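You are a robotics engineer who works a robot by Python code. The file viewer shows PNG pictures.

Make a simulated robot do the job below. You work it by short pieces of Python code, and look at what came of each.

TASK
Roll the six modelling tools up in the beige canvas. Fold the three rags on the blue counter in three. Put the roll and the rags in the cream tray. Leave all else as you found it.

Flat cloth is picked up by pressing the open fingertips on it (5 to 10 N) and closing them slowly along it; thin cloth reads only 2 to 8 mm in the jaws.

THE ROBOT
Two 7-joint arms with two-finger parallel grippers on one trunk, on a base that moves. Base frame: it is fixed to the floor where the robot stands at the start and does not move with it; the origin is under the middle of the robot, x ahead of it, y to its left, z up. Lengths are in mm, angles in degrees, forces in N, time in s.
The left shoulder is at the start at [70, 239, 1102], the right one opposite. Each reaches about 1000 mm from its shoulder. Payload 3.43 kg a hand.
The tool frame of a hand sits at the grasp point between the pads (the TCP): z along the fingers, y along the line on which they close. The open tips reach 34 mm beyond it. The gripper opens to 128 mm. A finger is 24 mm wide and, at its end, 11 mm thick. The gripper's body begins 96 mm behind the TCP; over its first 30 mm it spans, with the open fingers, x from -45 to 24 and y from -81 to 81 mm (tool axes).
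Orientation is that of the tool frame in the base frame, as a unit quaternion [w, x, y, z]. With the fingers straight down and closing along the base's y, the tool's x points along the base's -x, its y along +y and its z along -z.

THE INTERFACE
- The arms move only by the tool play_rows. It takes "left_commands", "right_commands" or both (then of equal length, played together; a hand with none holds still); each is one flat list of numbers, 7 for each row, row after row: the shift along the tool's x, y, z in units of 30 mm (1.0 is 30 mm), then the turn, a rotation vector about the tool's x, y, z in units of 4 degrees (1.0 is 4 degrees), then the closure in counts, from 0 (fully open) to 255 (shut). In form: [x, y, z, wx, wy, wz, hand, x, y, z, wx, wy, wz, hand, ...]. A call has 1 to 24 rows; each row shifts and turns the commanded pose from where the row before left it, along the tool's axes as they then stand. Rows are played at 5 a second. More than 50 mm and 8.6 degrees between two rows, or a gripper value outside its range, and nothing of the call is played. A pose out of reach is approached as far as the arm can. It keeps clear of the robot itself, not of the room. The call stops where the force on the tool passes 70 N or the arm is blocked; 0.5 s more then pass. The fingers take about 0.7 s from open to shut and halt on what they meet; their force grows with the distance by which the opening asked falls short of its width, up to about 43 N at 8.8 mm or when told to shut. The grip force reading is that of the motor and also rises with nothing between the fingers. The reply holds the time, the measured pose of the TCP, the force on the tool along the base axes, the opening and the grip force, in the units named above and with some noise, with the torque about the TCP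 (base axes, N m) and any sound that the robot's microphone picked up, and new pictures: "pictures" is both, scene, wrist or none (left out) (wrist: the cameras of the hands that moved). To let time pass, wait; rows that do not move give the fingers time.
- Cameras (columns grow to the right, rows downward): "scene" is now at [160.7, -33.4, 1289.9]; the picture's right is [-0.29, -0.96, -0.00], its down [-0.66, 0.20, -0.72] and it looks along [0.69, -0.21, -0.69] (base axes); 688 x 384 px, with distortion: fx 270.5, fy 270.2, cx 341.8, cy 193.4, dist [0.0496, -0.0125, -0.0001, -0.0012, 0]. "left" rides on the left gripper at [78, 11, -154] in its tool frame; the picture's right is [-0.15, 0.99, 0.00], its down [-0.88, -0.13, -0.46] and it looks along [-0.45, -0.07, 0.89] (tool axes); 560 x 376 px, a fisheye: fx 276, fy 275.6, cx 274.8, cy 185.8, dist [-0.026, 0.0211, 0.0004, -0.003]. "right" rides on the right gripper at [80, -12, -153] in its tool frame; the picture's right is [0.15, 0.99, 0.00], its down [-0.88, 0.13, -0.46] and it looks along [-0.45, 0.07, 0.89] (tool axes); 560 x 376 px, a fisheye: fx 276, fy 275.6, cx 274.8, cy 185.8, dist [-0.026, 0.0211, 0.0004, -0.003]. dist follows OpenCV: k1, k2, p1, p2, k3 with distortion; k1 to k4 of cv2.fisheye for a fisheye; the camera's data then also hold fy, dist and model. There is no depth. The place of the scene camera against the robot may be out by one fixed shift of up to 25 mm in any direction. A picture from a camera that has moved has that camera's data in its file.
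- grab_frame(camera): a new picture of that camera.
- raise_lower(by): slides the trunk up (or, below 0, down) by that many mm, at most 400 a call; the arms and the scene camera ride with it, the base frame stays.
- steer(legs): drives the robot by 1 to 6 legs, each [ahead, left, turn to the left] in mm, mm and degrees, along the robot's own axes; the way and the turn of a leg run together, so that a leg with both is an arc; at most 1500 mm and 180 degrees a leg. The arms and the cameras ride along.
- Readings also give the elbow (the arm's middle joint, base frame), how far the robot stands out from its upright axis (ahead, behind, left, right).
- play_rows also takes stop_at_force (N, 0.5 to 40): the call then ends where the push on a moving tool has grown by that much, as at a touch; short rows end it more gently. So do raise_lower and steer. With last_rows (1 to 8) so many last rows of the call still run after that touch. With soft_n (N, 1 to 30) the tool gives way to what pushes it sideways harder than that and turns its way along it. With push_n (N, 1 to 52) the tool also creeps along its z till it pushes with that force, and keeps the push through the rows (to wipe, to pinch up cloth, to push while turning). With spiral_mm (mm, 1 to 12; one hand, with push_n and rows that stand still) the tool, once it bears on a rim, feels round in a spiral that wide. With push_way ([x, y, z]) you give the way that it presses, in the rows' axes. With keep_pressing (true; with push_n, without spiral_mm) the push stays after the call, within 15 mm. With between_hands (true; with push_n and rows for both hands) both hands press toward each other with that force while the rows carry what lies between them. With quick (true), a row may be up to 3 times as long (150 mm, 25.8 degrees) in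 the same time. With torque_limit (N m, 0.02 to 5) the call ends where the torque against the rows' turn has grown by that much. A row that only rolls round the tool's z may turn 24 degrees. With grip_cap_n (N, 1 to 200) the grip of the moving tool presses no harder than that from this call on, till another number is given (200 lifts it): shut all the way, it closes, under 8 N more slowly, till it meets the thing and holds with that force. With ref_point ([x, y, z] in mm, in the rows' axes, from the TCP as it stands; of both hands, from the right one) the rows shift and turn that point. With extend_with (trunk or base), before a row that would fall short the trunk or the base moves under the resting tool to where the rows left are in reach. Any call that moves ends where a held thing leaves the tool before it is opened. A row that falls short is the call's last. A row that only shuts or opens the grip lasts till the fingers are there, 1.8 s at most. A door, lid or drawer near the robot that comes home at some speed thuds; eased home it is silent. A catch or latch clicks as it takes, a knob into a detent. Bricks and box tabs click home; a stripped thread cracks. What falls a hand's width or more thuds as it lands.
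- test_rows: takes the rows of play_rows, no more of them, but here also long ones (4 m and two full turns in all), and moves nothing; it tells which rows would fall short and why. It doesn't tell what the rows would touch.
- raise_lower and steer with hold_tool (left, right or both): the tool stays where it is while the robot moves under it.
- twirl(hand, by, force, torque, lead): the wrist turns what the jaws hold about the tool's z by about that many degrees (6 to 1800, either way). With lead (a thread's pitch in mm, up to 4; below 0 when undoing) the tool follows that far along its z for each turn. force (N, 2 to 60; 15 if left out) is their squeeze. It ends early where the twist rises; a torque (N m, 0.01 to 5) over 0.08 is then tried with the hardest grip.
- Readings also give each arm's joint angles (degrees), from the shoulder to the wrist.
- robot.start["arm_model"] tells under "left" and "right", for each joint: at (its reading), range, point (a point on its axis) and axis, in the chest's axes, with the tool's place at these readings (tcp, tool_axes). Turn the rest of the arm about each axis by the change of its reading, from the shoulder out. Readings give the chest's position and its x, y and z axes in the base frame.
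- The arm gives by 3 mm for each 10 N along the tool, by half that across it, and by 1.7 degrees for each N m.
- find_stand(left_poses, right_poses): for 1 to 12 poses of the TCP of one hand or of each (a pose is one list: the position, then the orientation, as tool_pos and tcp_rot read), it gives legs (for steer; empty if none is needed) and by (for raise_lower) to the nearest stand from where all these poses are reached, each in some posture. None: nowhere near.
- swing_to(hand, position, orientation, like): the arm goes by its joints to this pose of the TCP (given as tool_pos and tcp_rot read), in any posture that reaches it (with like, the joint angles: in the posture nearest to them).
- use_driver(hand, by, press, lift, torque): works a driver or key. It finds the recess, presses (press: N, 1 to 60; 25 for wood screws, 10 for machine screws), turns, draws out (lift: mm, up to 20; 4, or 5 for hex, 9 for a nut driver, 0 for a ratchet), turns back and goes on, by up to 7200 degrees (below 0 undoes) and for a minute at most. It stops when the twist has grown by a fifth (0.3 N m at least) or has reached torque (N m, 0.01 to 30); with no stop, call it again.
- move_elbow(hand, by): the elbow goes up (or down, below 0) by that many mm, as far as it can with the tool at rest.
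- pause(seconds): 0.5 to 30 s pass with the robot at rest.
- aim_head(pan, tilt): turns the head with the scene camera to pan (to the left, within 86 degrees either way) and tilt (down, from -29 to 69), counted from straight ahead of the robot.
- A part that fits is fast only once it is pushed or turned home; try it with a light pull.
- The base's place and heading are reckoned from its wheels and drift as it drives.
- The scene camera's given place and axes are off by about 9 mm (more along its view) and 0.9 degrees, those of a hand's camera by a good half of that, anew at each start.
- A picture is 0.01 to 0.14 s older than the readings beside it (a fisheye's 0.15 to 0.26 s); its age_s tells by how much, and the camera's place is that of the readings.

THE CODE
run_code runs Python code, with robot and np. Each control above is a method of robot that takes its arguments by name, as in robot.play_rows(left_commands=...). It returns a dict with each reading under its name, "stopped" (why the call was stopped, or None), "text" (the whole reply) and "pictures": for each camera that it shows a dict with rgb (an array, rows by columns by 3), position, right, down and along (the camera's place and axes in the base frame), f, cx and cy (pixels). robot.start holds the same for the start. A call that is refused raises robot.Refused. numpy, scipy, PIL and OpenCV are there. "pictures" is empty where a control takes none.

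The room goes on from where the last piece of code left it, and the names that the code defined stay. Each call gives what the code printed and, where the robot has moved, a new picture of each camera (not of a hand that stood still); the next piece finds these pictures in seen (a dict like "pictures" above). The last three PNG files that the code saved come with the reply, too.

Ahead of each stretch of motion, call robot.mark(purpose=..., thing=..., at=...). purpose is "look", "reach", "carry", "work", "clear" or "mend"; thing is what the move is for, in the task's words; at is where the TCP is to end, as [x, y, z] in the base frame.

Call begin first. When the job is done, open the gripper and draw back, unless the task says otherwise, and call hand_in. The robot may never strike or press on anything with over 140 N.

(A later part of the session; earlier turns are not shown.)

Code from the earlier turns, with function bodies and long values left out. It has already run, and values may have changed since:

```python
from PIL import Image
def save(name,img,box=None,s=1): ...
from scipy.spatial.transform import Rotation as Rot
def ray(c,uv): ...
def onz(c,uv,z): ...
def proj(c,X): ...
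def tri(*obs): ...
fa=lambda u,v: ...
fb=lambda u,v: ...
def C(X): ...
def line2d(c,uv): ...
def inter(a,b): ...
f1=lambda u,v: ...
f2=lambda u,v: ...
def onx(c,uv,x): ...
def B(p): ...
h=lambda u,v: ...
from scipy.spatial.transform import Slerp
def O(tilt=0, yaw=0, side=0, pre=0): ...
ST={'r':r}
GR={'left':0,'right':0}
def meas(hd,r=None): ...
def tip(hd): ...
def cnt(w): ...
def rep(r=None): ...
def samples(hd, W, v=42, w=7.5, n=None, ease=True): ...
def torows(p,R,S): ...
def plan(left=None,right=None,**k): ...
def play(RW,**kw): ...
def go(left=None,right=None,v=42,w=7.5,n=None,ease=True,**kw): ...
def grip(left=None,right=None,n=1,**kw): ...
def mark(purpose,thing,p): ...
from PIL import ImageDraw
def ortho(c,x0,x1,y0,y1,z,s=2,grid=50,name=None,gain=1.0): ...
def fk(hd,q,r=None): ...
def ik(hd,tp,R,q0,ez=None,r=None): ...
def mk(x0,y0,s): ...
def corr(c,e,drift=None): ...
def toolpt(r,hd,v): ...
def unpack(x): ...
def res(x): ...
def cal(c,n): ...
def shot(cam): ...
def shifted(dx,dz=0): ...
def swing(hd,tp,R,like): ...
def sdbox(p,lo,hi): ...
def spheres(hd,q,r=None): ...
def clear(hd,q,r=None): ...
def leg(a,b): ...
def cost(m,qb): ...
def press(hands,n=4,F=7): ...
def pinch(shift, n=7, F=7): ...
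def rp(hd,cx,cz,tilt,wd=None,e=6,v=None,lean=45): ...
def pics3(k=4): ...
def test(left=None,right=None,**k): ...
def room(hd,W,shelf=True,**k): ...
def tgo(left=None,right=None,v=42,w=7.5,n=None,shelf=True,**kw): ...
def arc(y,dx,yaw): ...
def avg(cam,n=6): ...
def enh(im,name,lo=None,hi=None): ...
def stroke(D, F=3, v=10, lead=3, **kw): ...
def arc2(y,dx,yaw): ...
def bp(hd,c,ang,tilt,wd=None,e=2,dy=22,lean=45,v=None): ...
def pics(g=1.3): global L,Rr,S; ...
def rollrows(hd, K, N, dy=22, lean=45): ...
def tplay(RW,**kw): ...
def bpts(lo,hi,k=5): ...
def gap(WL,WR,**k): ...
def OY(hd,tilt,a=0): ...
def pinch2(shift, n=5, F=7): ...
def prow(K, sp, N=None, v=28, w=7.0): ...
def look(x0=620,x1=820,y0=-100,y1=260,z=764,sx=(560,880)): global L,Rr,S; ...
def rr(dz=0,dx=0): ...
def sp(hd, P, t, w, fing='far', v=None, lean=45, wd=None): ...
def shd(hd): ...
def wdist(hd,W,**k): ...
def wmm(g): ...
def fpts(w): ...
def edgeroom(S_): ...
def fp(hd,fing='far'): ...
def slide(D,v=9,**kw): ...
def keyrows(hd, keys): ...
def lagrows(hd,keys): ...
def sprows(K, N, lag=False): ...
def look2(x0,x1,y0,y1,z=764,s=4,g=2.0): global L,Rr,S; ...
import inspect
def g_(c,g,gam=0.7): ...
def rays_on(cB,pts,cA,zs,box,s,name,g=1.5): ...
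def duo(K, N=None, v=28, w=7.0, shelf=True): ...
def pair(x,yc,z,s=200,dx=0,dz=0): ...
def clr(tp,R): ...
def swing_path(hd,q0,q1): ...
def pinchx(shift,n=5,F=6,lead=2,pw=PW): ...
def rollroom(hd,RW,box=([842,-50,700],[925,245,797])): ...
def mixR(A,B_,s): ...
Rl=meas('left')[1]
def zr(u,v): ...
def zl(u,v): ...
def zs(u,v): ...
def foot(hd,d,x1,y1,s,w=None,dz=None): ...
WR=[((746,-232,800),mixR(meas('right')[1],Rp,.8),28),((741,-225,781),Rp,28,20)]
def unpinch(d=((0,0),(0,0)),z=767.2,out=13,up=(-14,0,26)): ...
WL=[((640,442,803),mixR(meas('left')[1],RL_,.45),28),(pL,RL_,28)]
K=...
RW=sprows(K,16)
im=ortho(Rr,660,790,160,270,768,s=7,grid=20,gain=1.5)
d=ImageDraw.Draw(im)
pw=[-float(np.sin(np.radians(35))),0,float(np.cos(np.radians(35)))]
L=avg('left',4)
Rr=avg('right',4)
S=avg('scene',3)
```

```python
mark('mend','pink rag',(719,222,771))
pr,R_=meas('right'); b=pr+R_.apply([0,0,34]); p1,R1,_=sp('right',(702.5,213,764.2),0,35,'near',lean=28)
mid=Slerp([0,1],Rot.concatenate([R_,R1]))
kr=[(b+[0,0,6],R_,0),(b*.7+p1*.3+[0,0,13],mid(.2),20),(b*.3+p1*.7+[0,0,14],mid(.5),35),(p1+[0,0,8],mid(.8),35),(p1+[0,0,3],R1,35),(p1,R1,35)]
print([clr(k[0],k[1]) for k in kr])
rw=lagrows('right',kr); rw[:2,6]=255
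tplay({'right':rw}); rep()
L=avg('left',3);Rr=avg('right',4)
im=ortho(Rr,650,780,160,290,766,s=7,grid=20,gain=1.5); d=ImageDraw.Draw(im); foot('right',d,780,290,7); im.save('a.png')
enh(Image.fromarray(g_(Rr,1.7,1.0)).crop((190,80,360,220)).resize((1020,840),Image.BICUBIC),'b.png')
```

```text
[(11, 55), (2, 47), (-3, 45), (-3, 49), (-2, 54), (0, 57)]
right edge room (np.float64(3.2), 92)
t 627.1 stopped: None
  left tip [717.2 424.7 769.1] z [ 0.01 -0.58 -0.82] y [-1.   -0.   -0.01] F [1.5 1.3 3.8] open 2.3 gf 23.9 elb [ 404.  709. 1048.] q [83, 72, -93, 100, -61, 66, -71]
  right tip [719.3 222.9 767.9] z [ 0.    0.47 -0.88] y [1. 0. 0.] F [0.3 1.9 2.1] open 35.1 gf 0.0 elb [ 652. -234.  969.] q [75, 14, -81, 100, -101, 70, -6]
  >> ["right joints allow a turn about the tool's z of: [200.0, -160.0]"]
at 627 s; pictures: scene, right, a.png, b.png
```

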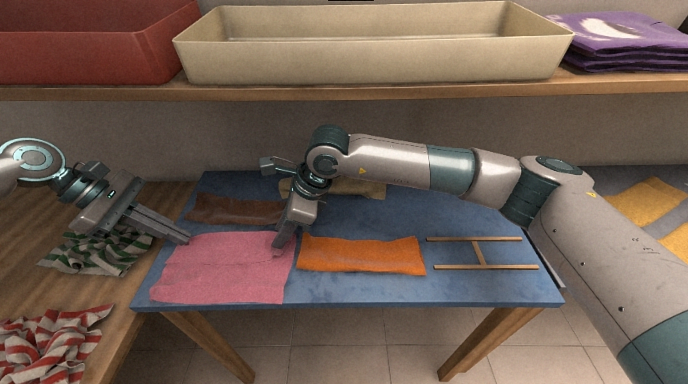

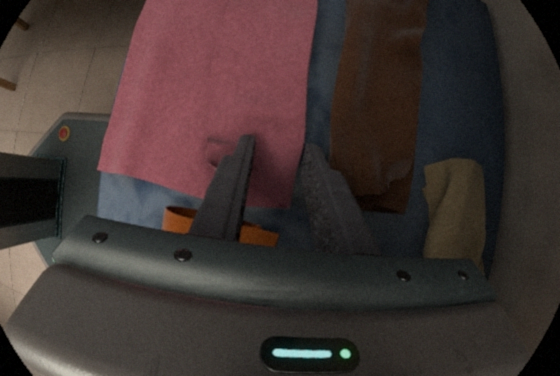

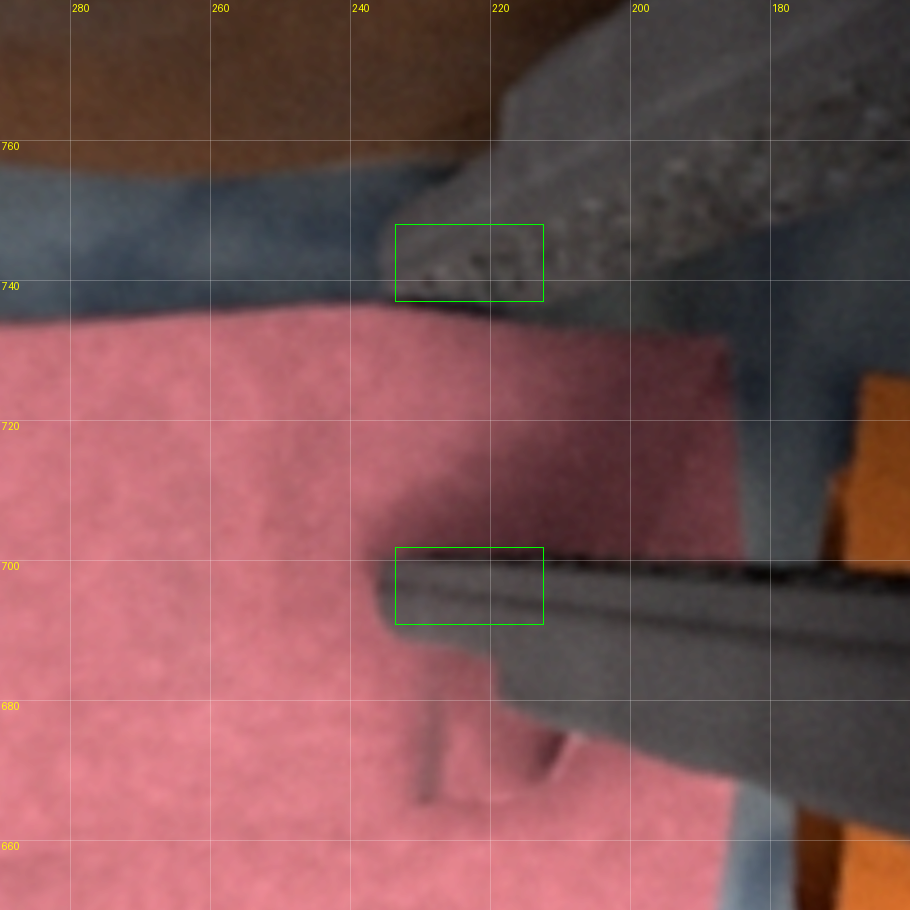

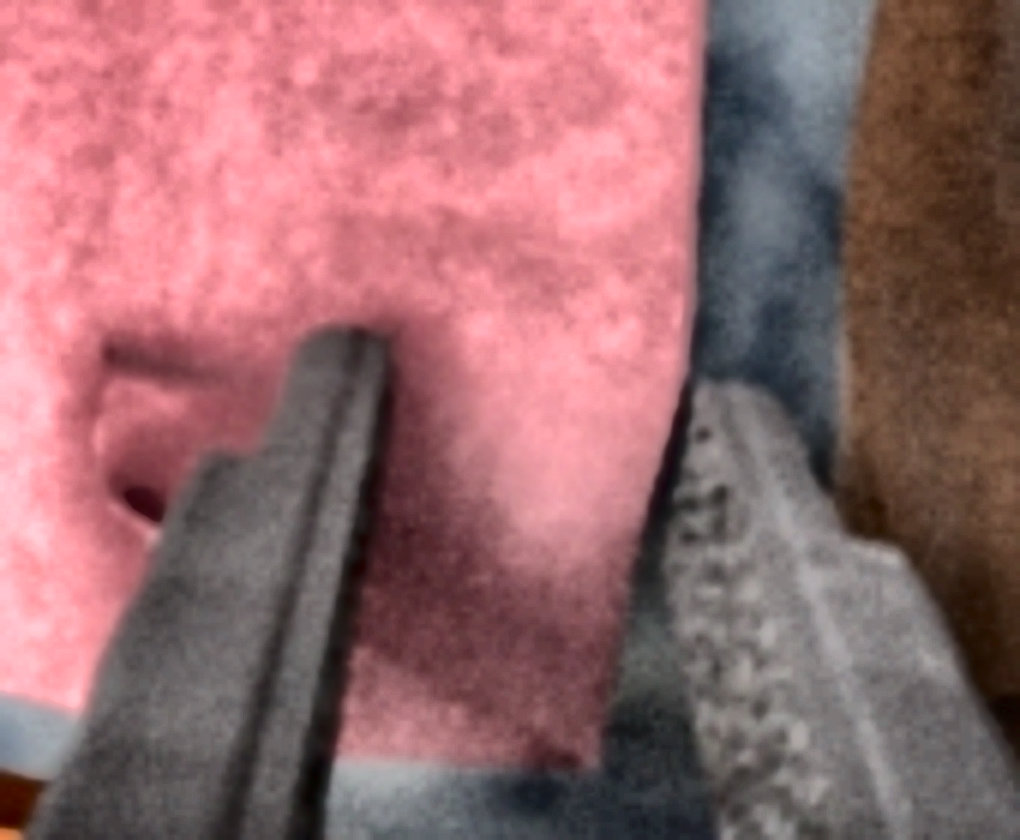

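```python
mark('work','pink rag',(713,223,768))
p,R=meas('right'); n=5; rw=np.zeros((n+2,7)); rw[:n+1,:3]=R.inv().apply([-6,0,0])/30/(n+1); rw[:n,6]=np.linspace(GR['right'],cnt(8),n+1)[1:]; rw[n:,6]=255
play({'right':rw},grip_cap_n=200); rep()
L=avg('left',3);Rr=avg('right',4);S=avg('scene',3)
enh(ortho(Rr,620,790,160,340,766,s=5,grid=20,gain=1.5),'b.png')
enh(ortho(S,550,800,140,500,763,s=3.5,grid=20),'c.png')
```

```text
t 639.1 stopped: None
  left tip [716.7 424.7 769.1] z [ 0.01 -0.58 -0.81] y [-1. -0. -0.] F [ 0.7 -0.1  5.6] open 2.3 gf 24.0 elb [ 404.  709. 1048.] q [83, 72, -93, 100, -60, 66, -72]
  right tip [713.4 222.4 771.7] z [-0.    0.46 -0.89] y [ 1. -0. -0.] F [-0.   0.1  8. ] open 3.5 gf 9.0 elb [ 652. -234.  971.] q [76, 14, -80, 101, -100, 71, -5]
  >> ["right joints allow a turn about the tool's z of: [200.0, -160.0]"]
at 639 s; pictures: scene, right, b.png, c.png
```

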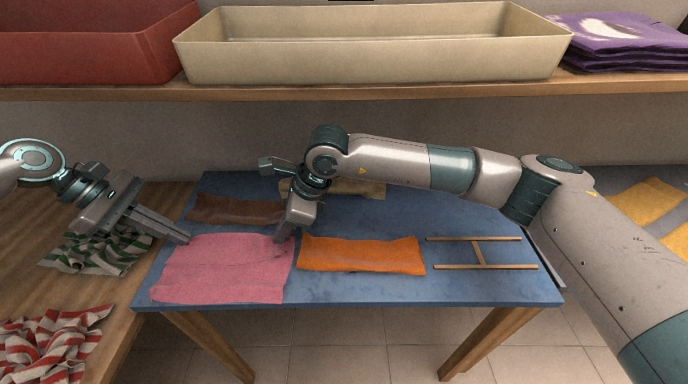

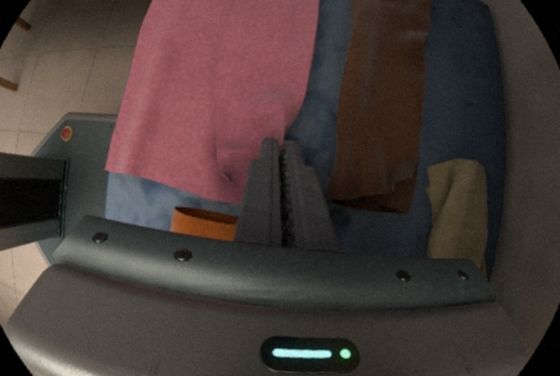

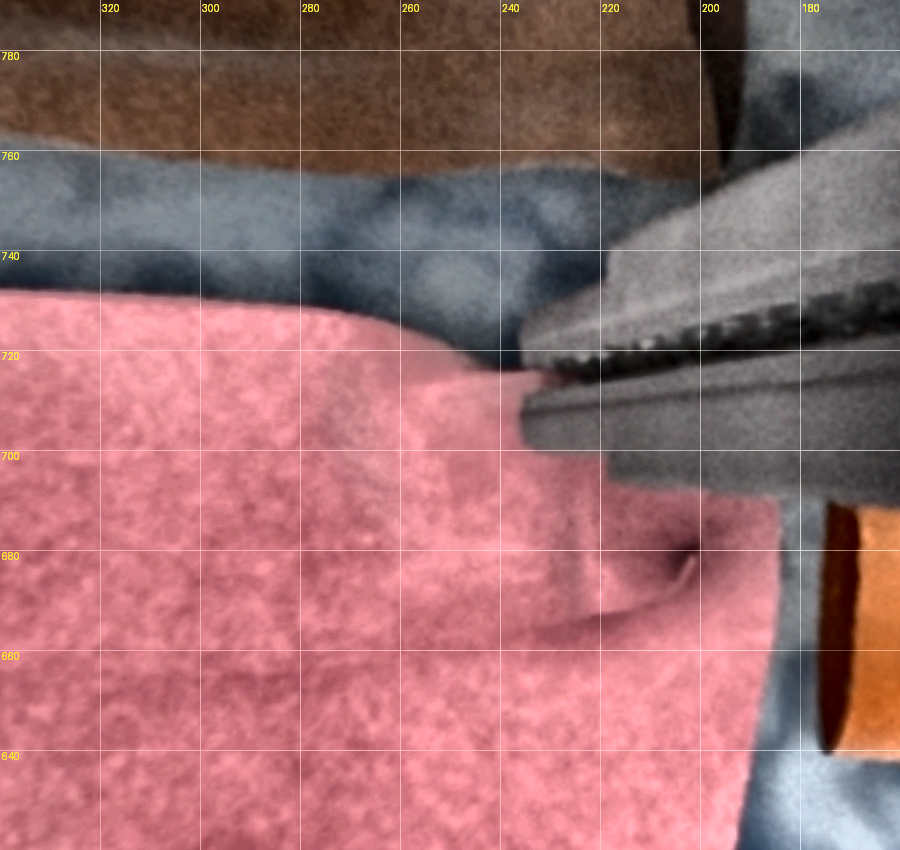

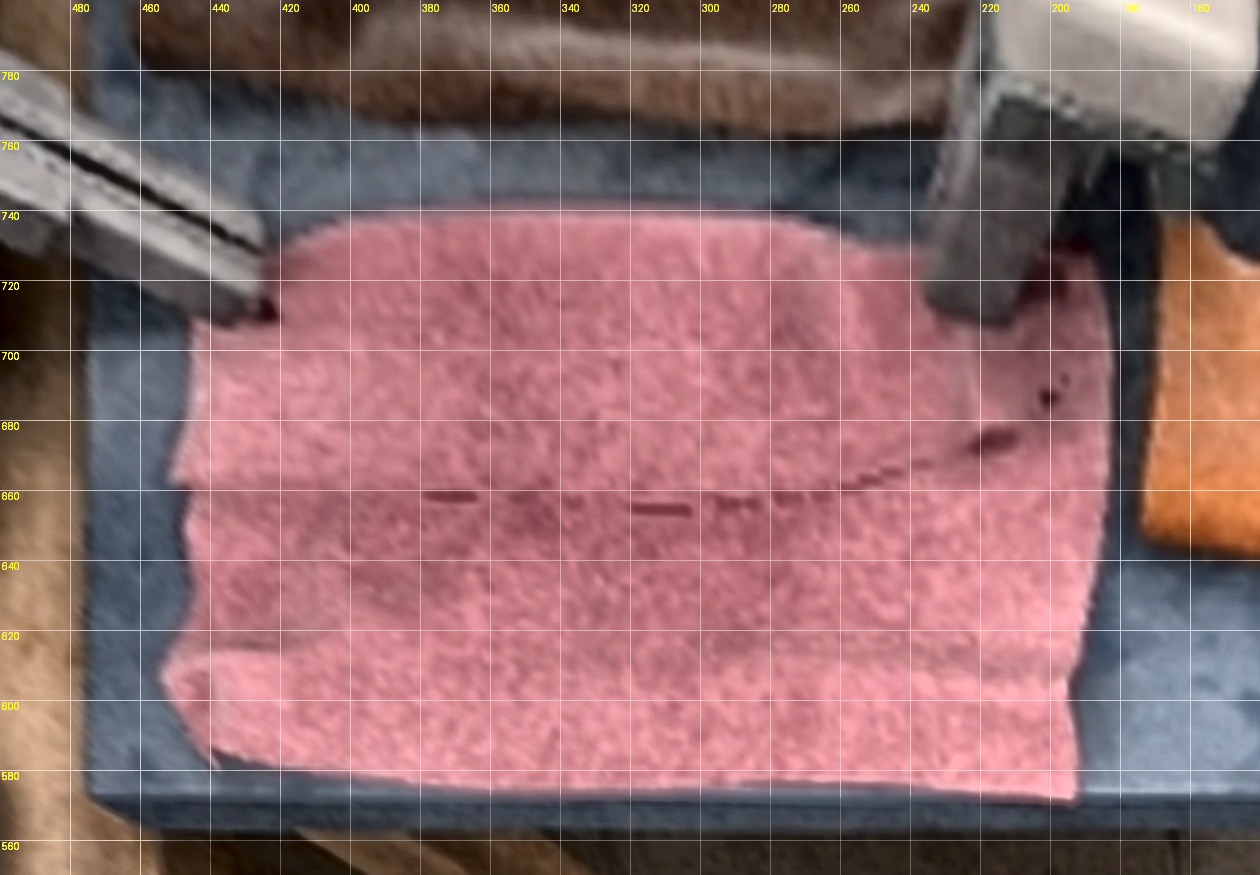

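```python
def kk(y,l,x0,z0,dx=0): return [(0,x0,y[0],z0,0,0,l[0]),(.17,718+dx,y[1],788,11,0,l[1]),(.34,700+dx,y[1],812,17,0,l[1]),(.52,668+dx,y[1],823,20,0,l[2]),(.66,645+dx,y[1],815,22,0,l[2]),(.82,625+dx,y[1],797,22,0,30),(.92,615+dx,y[1],783,22,0,30),(1,611+dx,y[1],775,22,0,30)]
K={'left':kk((433.7,436),(35,35,32),716.7,762.9),'right':kk((212.7,211),(28,33,32),713.4,766.5,-2)}
RW=sprows(K,16)
for hd in RW: RW[hd][:,6]=255
print(rollroom('right',RW,([630,-100,700],[740,180,790])),rollroom('left',RW,([400,500,700],[815,740,810])))
mark('work','pink rag',(610,323,780))
tplay(RW); rep()
L=avg('left',4);Rr=avg('right',4);S=avg('scene',3)
save('a.png',g_(L,1.3,1.0),(140,0,400,240),4);save('b.png',g_(Rr,1.6,1.0),(170,0,430,240),4)
enh(ortho(S,550,800,140,500,765,s=3.5,grid=20),'c.png')
```

```text
left shelf 19 edge (np.float64(6.9), 108)
right shelf 11 edge (np.float64(9.4), 96)
71 23
t 642.9 stopped: None
  left tip [609.2 426.6 778.8] z [ 0.32 -0.5  -0.81] y [-0.93  0.   -0.37] F [-0.9  1.9  1.3] open 2.3 gf 23.8 elb [ 245.  742. 1069.] q [78, 94, -92, 132, -84, 45, -64]
  right tip [606.5 221.2 778.1] z [ 0.33  0.5  -0.8 ] y [ 0.93 -0.    0.38] F [0.9 1.5 5.9] open 2.3 gf 5.1 elb [ 646. -224.  943.] q [72, 12, -88, 132, -136, 82, 22]
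  >> ["left joints allow a turn about the tool's z of: [100.0, -230.0]", "right joints allow a turn about the tool's z of: [200.0, -270.0]"]
at 643 s; pictures: scene, right, left, a.png, b.png, c.png
```

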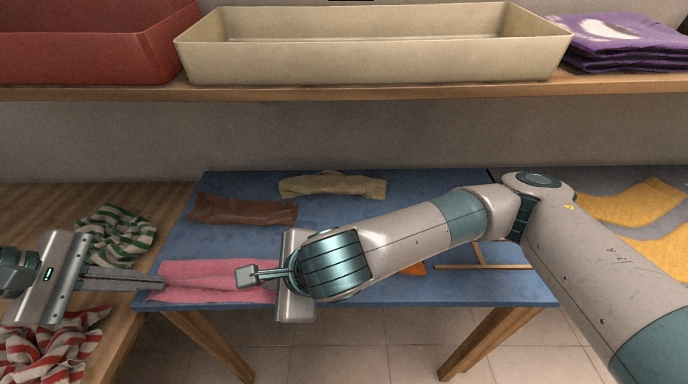

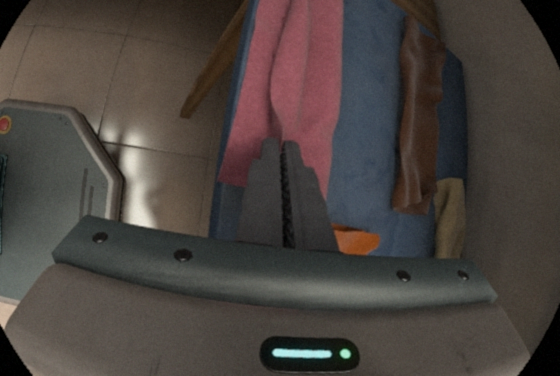

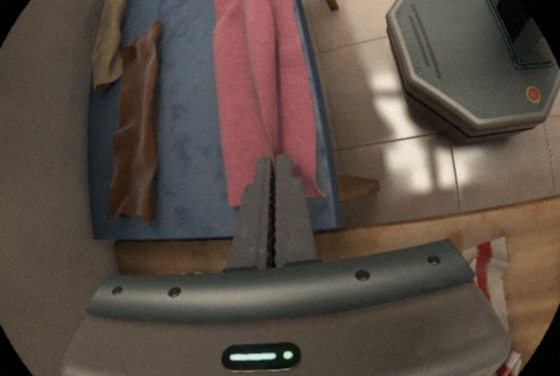

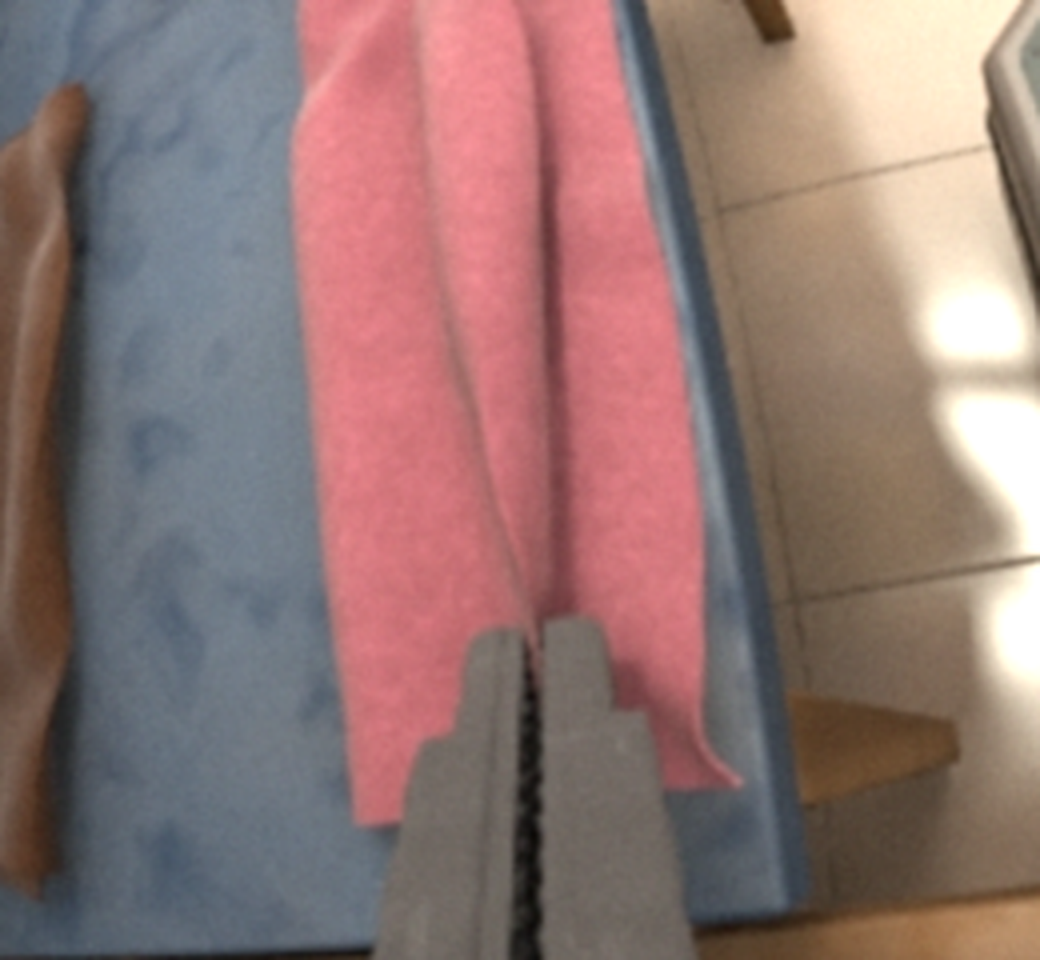

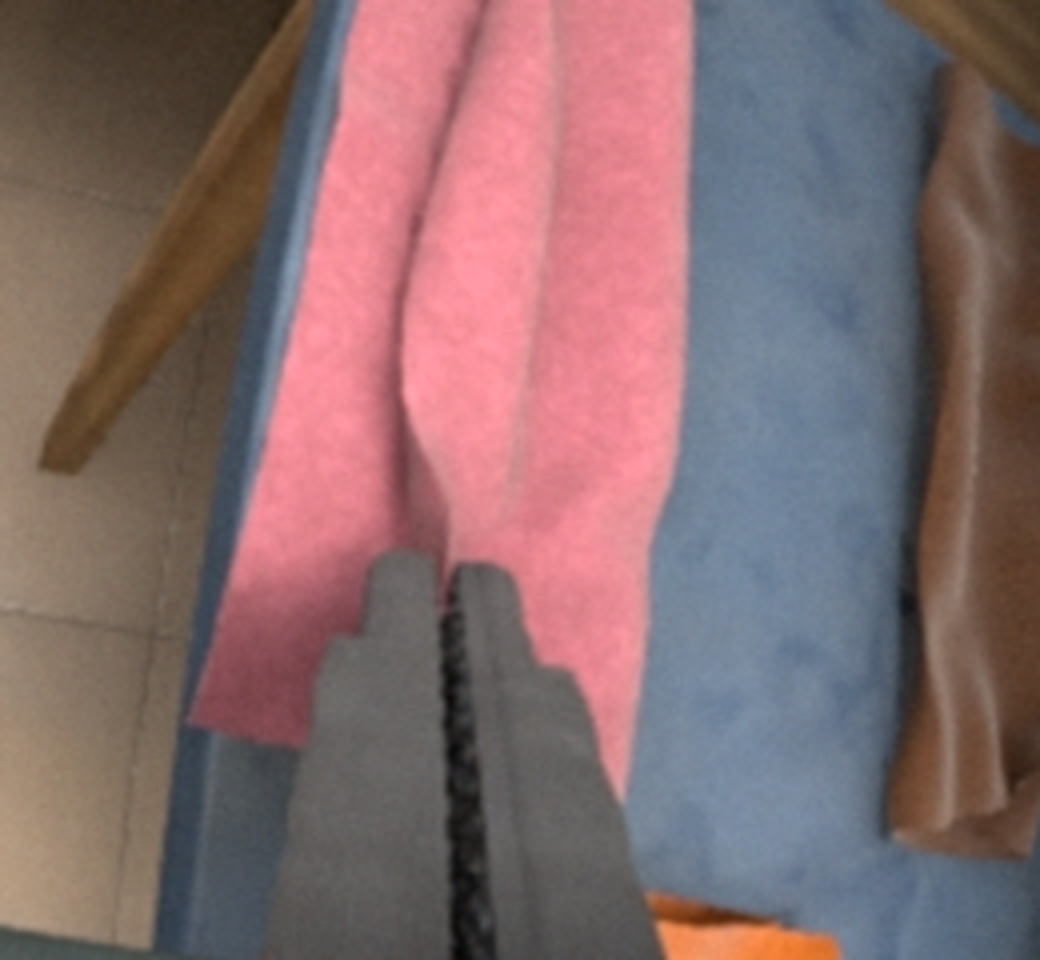

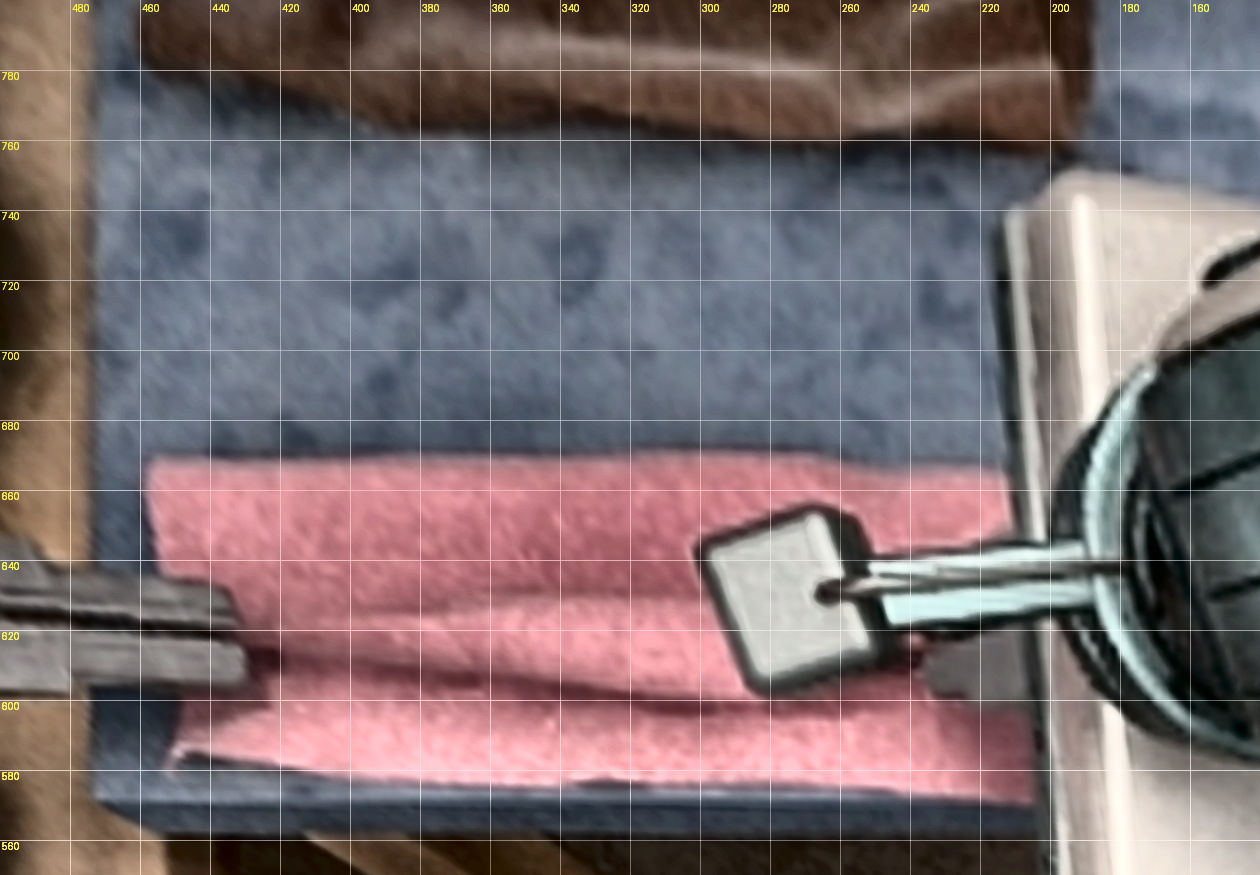

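```python
K={'left':[(0,611,436,773.5,22,0,30),(.3,606,436,780,23,0,30),(.7,595,436,780,25,0,30),(1,590,436,775,26,0,30)],
   'right':[(0,608.5,211.5,773,22,0,30),(.3,604,211,782,23,0,30),(.7,592,211,782,25,0,30),(1,587,211,777,26,0,30)]}
RW=sprows(K,6)
for hd in RW: RW[hd][:,6]=255
print(rollroom('left',RW,([400,500,700],[815,740,810])))
mark('work','pink rag',(587,323,781))
tplay(RW); rep()
L=avg('left',4);Rr=avg('right',4);S=avg('scene',3)
save('a.png',g_(L,1.3,1.0),(140,0,400,240),4);save('b.png',g_(Rr,1.6,1.0),(170,0,430,240),4)
enh(ortho(S,550,720,140,500,765,s=3.5,grid=20),'c.png')
```

```text
left shelf 175 edge (np.float64(9.2), 110)
right shelf 177 edge (np.float64(11.2), 99)
15
t 644.5 stopped: None
  left tip [587.6 425.8 780.2] z [ 0.38 -0.5  -0.78] y [-0.9  -0.   -0.44] F [-0.5  2.  -0.2] open 2.3 gf 23.4 elb [ 210.  742. 1076.] q [76, 98, -94, 137, -89, 39, -65]
  right tip [585.4 220.5 780.1] z [ 0.38  0.5  -0.78] y [0.9  0.   0.44] F [1.1 2.2 1.7] open 2.3 gf 5.3 elb [ 647. -206.  939.] q [72, 10, -90, 136, -141, 88, 25]
  >> ["left joints allow a turn about the tool's z of: [100.0, -230.0]", "right joints allow a turn about the tool's z of: [190.0, -270.0]"]
at 645 s; pictures: scene, right, left, a.png, b.png, c.png
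```

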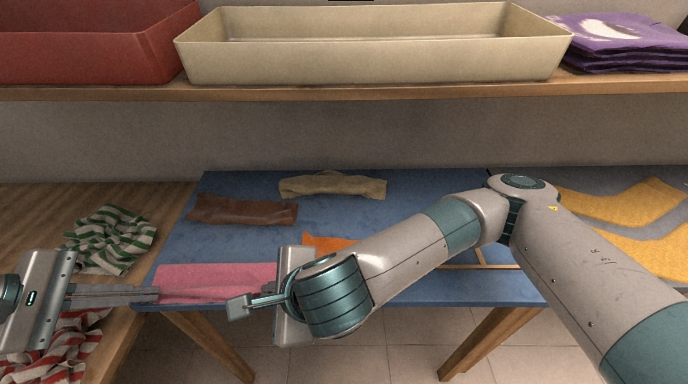

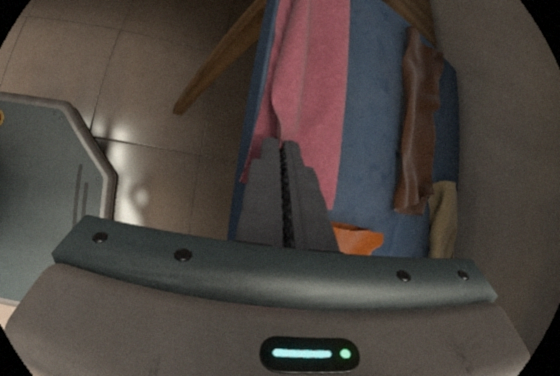

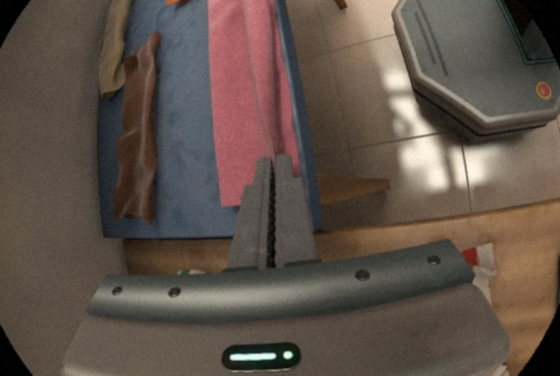

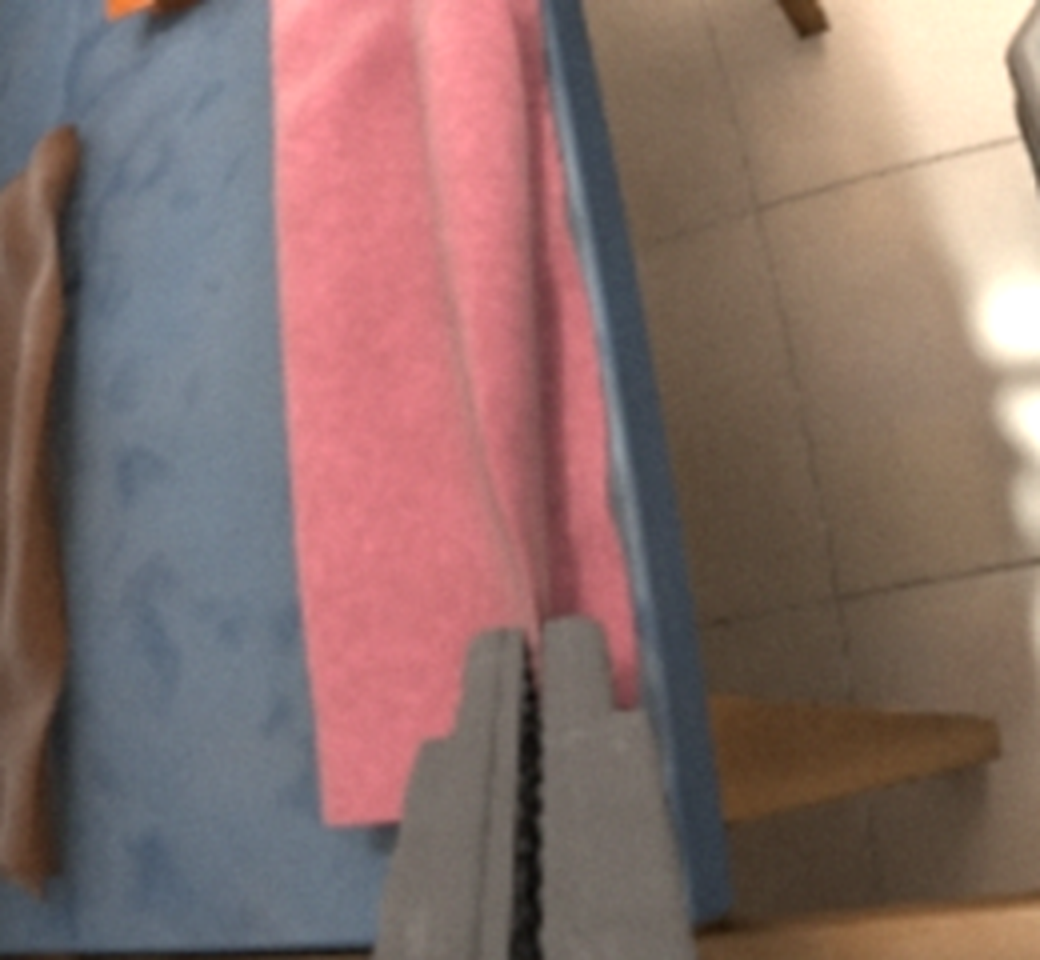

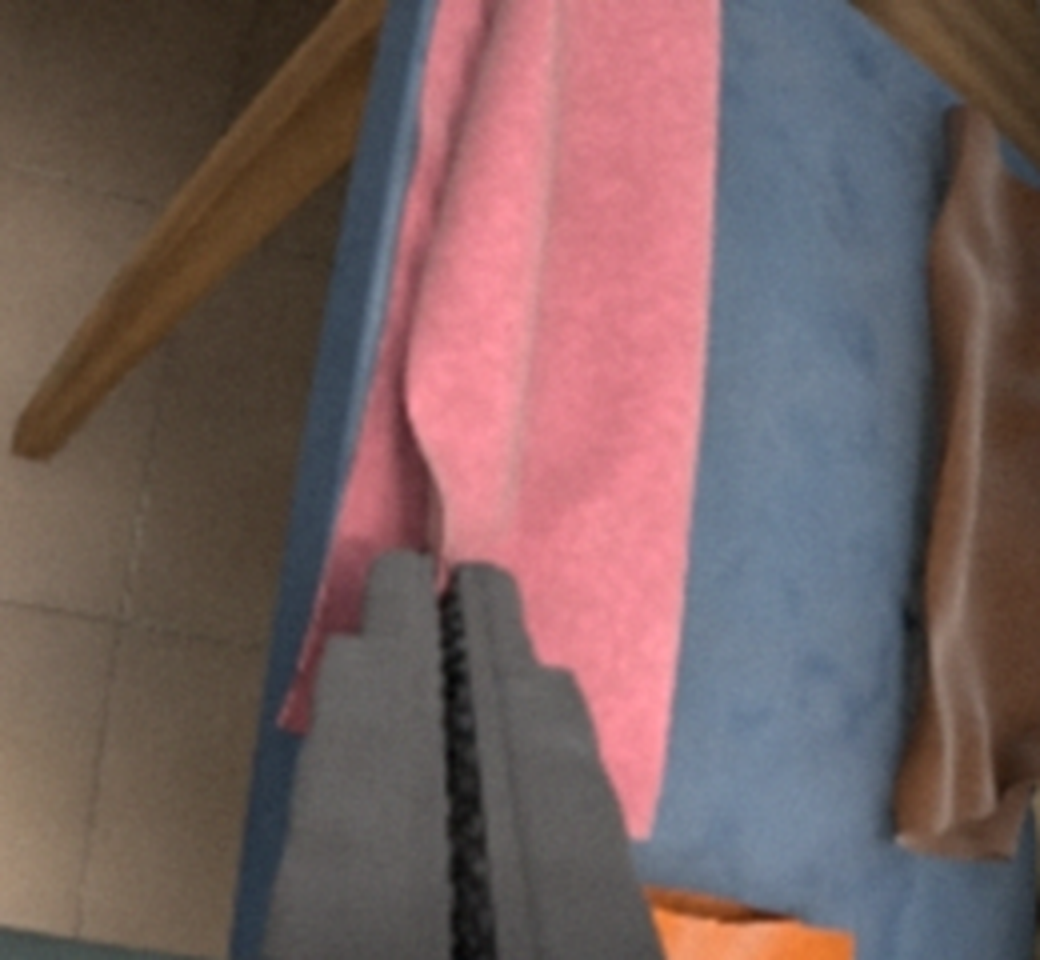

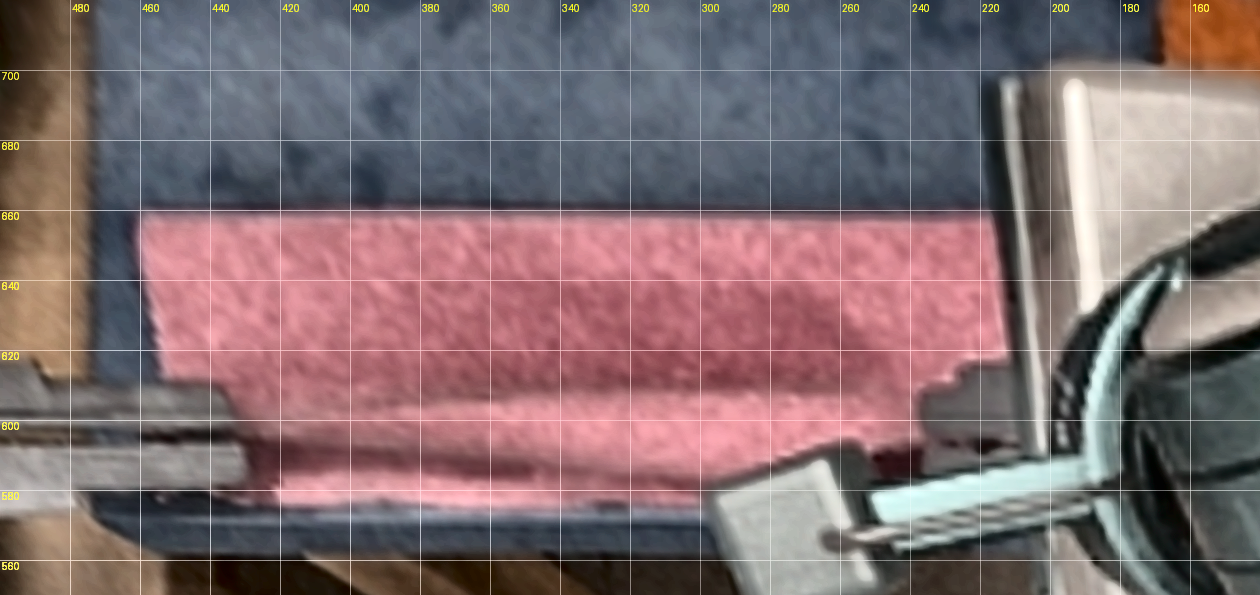

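```python
K={'left':[(0,590,436,775,26,0,30),(.25,588,436,777,24,16,30),(.45,583,436,777,22,30,30),(.7,571,438,778,20,30,30),(1,572,446,803,14,30,27)],
   'right':[(0,587,211,775.5,26,0,30),(.25,586,211,777,24,16,30),(.45,581,211,777,22,30,30),(.7,570,209,778,20,30,30),(1,572,202,803,14,30,27)]}
RW=sprows(K,10)
print(rollroom('left',RW,([400,500,700],[815,740,810])))
mark('clear','pink rag',(572,324,809))
tplay(RW); rep()
L=avg('left',4);Rr=avg('right',4);S=avg('scene',3)
save('a.png',g_(L,1.3,1.0),(110,0,370,240),4);save('b.png',g_(Rr,1.6,1.0),(200,0,460,240),4)
enh(ortho(S,550,720,140,500,765,s=3.5,grid=20),'c.png')
```

```text
left shelf 173 edge (np.float64(8.9), 115)
right shelf 173 edge (np.float64(9.5), 104)
17
t 647.0 stopped: None
  left tip [570.4 436.8 807.4] z [ 0.22 -0.46 -0.86] y [-0.97 -0.   -0.24] F [-1.   1.2 -1.1] open 28.5 gf 0.0 elb [ 227.  742. 1073.] q [82, 96, -88, 135, -79, 58, -59]
  right tip [570.4 212.2 808.1] z [ 0.22  0.46 -0.86] y [0.97 0.   0.25] F [-0.2  2.2  0.7] open 28.5 gf 0.2 elb [ 655. -208.  968.] q [76, 10, -82, 134, -122, 86, 26]
  >> ["left joints allow a turn about the tool's z of: [110.0, -230.0]", "right joints allow a turn about the tool's z of: [160.0, -280.0]"]
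at 647 s; pictures: scene, right, left, a.png, b.png, c.png
```

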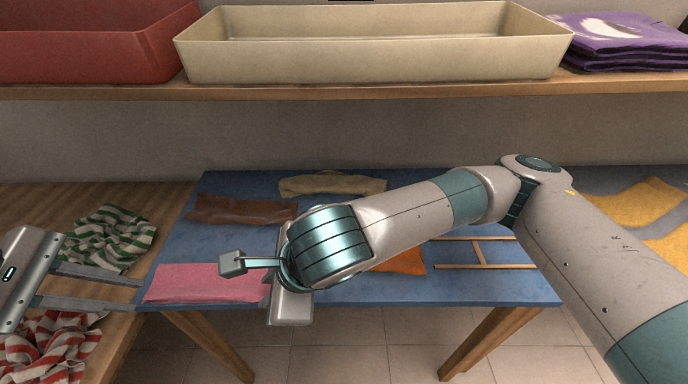

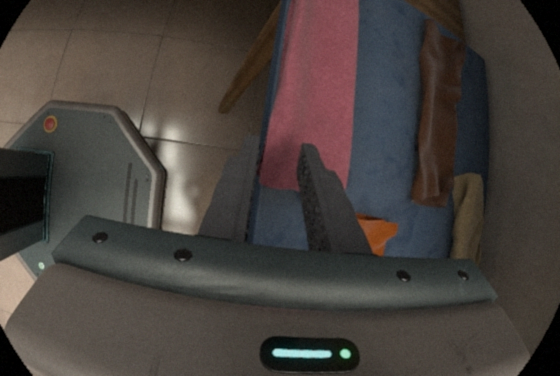

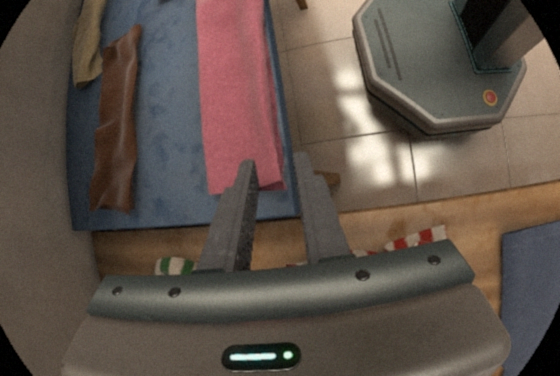

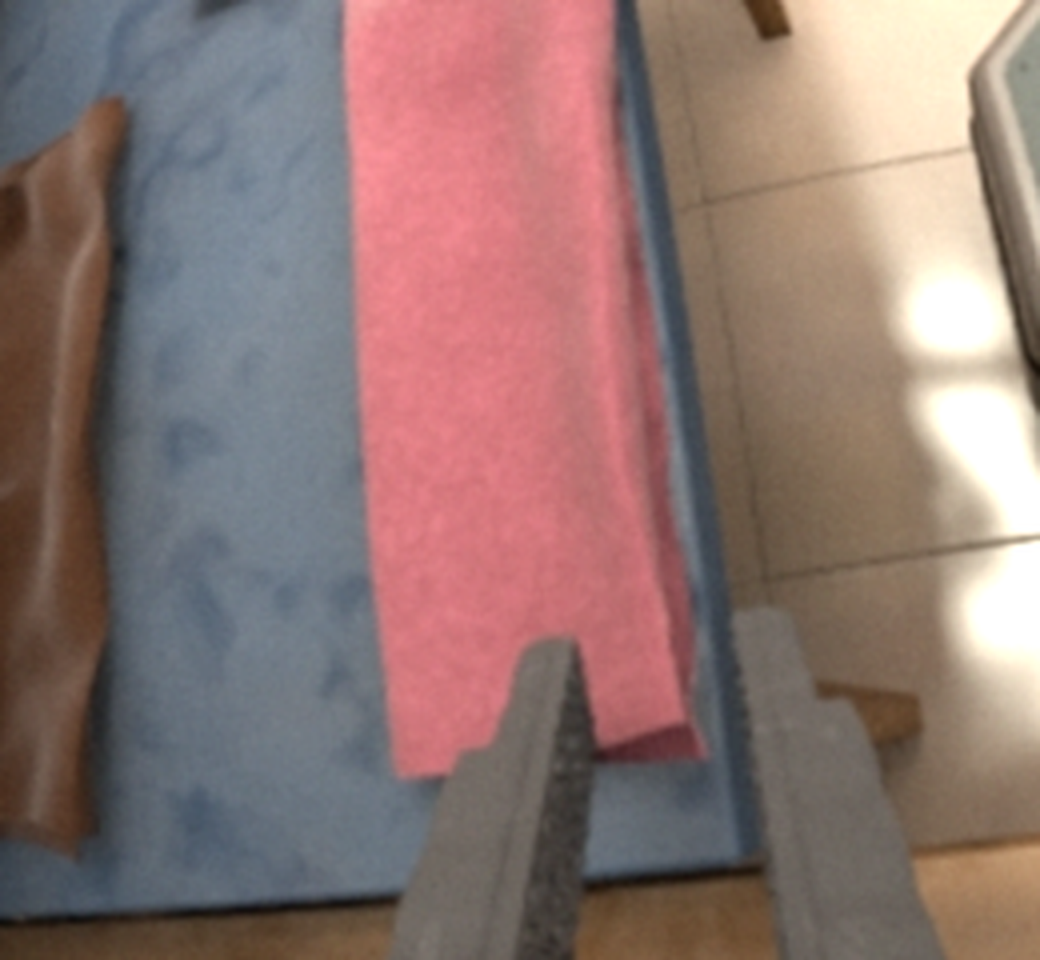

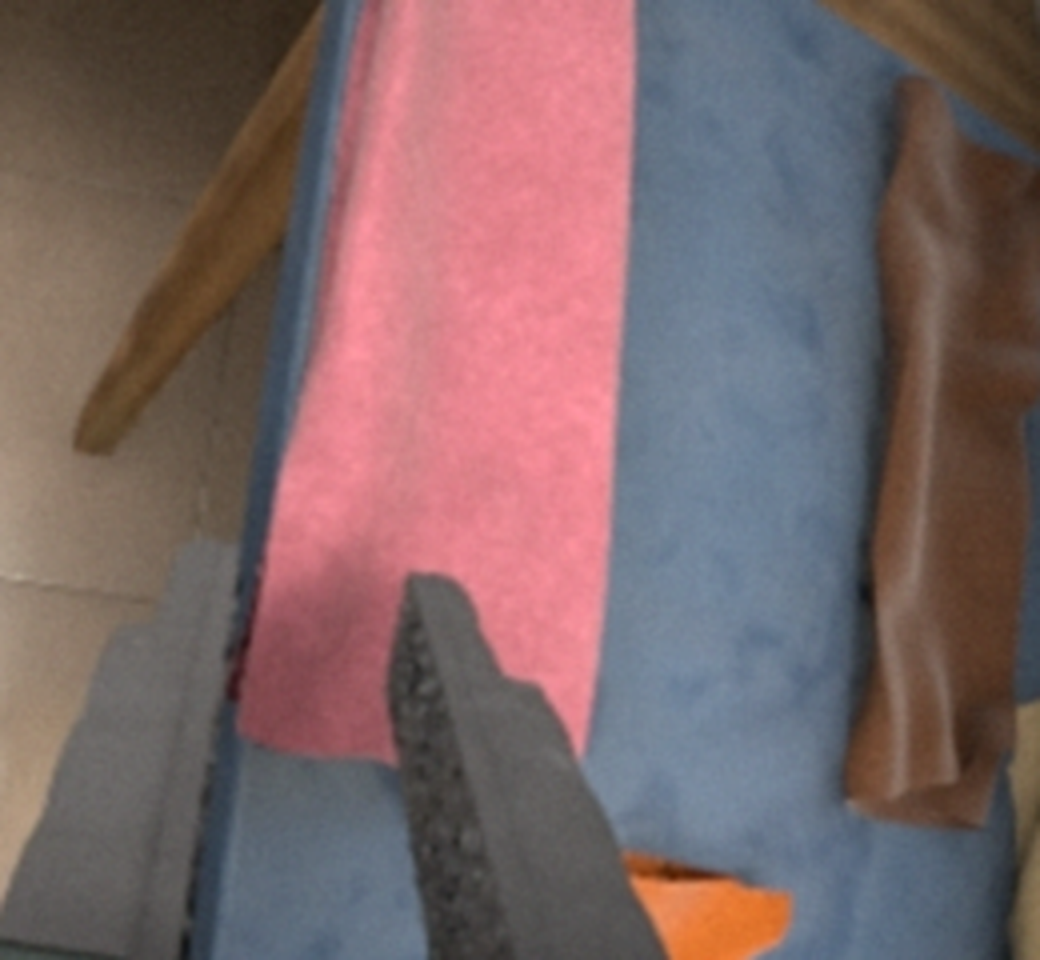

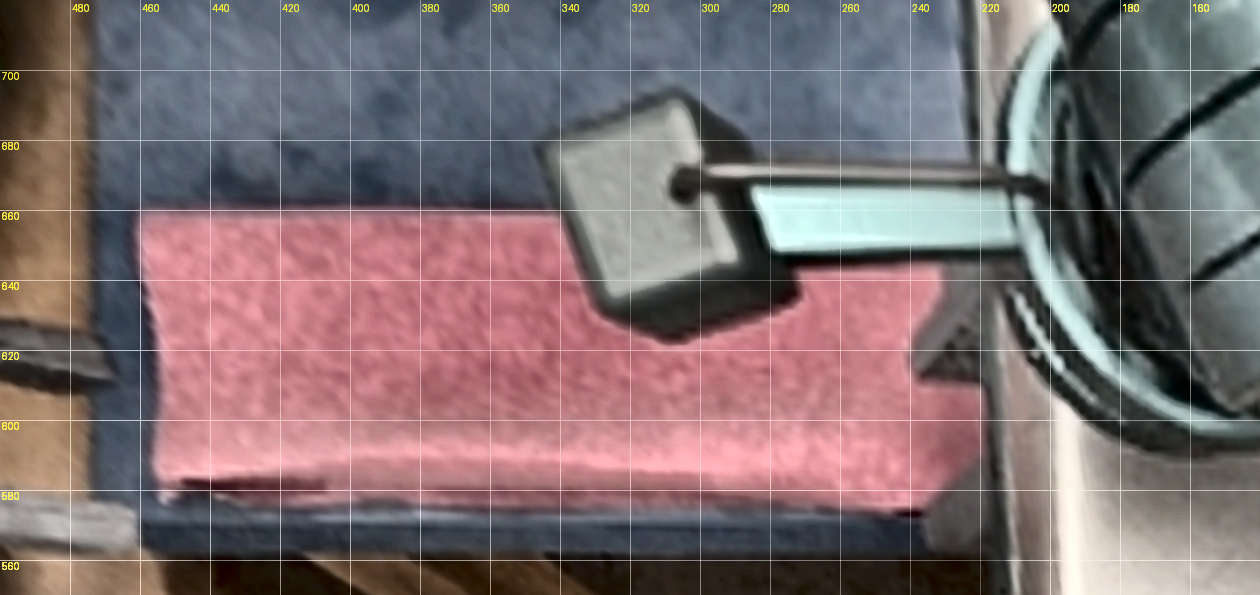

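```python
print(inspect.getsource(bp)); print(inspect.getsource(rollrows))
mark('reach','roll',(800,100,815))
ST['r']=robot.move_elbow(hand='left',by=-110); rep()
Rl=O(8,90,pre=-48); Rr_=O(8,-90,pre=-48)
WL=[((650,350,818),O(12,90,pre=-40),50),((730,260,812),Rl,74),((810,200,810),Rl,74)]
WR=[((650,135,818),O(12,-90,pre=-40),50),((730,55,812),Rr_,74),((810,0,810),Rr_,74)]
print(room('left',WL),room('right',WR),gap(WL,WR),wdist('left',WL),wdist('right',WR),test(WL,WR))
```

```text
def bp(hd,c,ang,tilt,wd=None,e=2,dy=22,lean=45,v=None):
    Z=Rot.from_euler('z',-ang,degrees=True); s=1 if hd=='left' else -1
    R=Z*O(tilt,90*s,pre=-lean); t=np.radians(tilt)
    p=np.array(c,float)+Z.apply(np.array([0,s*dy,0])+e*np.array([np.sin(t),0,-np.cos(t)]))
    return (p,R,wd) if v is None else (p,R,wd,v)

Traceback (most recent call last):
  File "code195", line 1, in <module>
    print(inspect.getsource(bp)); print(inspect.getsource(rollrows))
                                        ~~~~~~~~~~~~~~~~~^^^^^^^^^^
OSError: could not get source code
at 647 s; pictures: none, as the robot has not moved
```

```python
mark('reach','roll',(800,100,815))
ST['r']=robot.move_elbow(hand='left',by=-110); rep()
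Rl=O(8,90,pre=-48); Rr_=O(8,-90,pre=-48)
WL=[((650,350,818),O(12,90,pre=-40),50),((730,260,812),Rl,74),((810,200,810),Rl,74)]
WR=[((650,135,818),O(12,-90,pre=-40),50),((730,55,812),Rr_,74),((810,0,810),Rr_,74)]
print(room('left',WL),room('right',WR),gap(WL,WR),wdist('left',WL),wdist('right',WR),test(WL,WR))
```

```text
t 650.3 stopped: None
  left tip [570.7 436.7 807.5] z [ 0.22 -0.46 -0.86] y [-0.97 -0.   -0.24] F [-0.5  1.7 -0.8] open 28.5 gf 0.2 elb [ 226.  742. 1058.] q [103, 96, -107, 135, -80, 61, -59]
  right tip [570.3 212.  808.3] z [ 0.22  0.46 -0.86] y [0.97 0.   0.25] F [0.1 2.2 0.8] open 28.5 gf 0.0 elb [ 655. -208.  969.] q [76, 10, -82, 134, -122, 86, 26]
  >> ['left hand out of reach, approached as far as the arm can: row 1']
[ 1. 77. 74.] [ 1. 77. 74.] 209 376 370 True
at 650 s; pictures: scene
```

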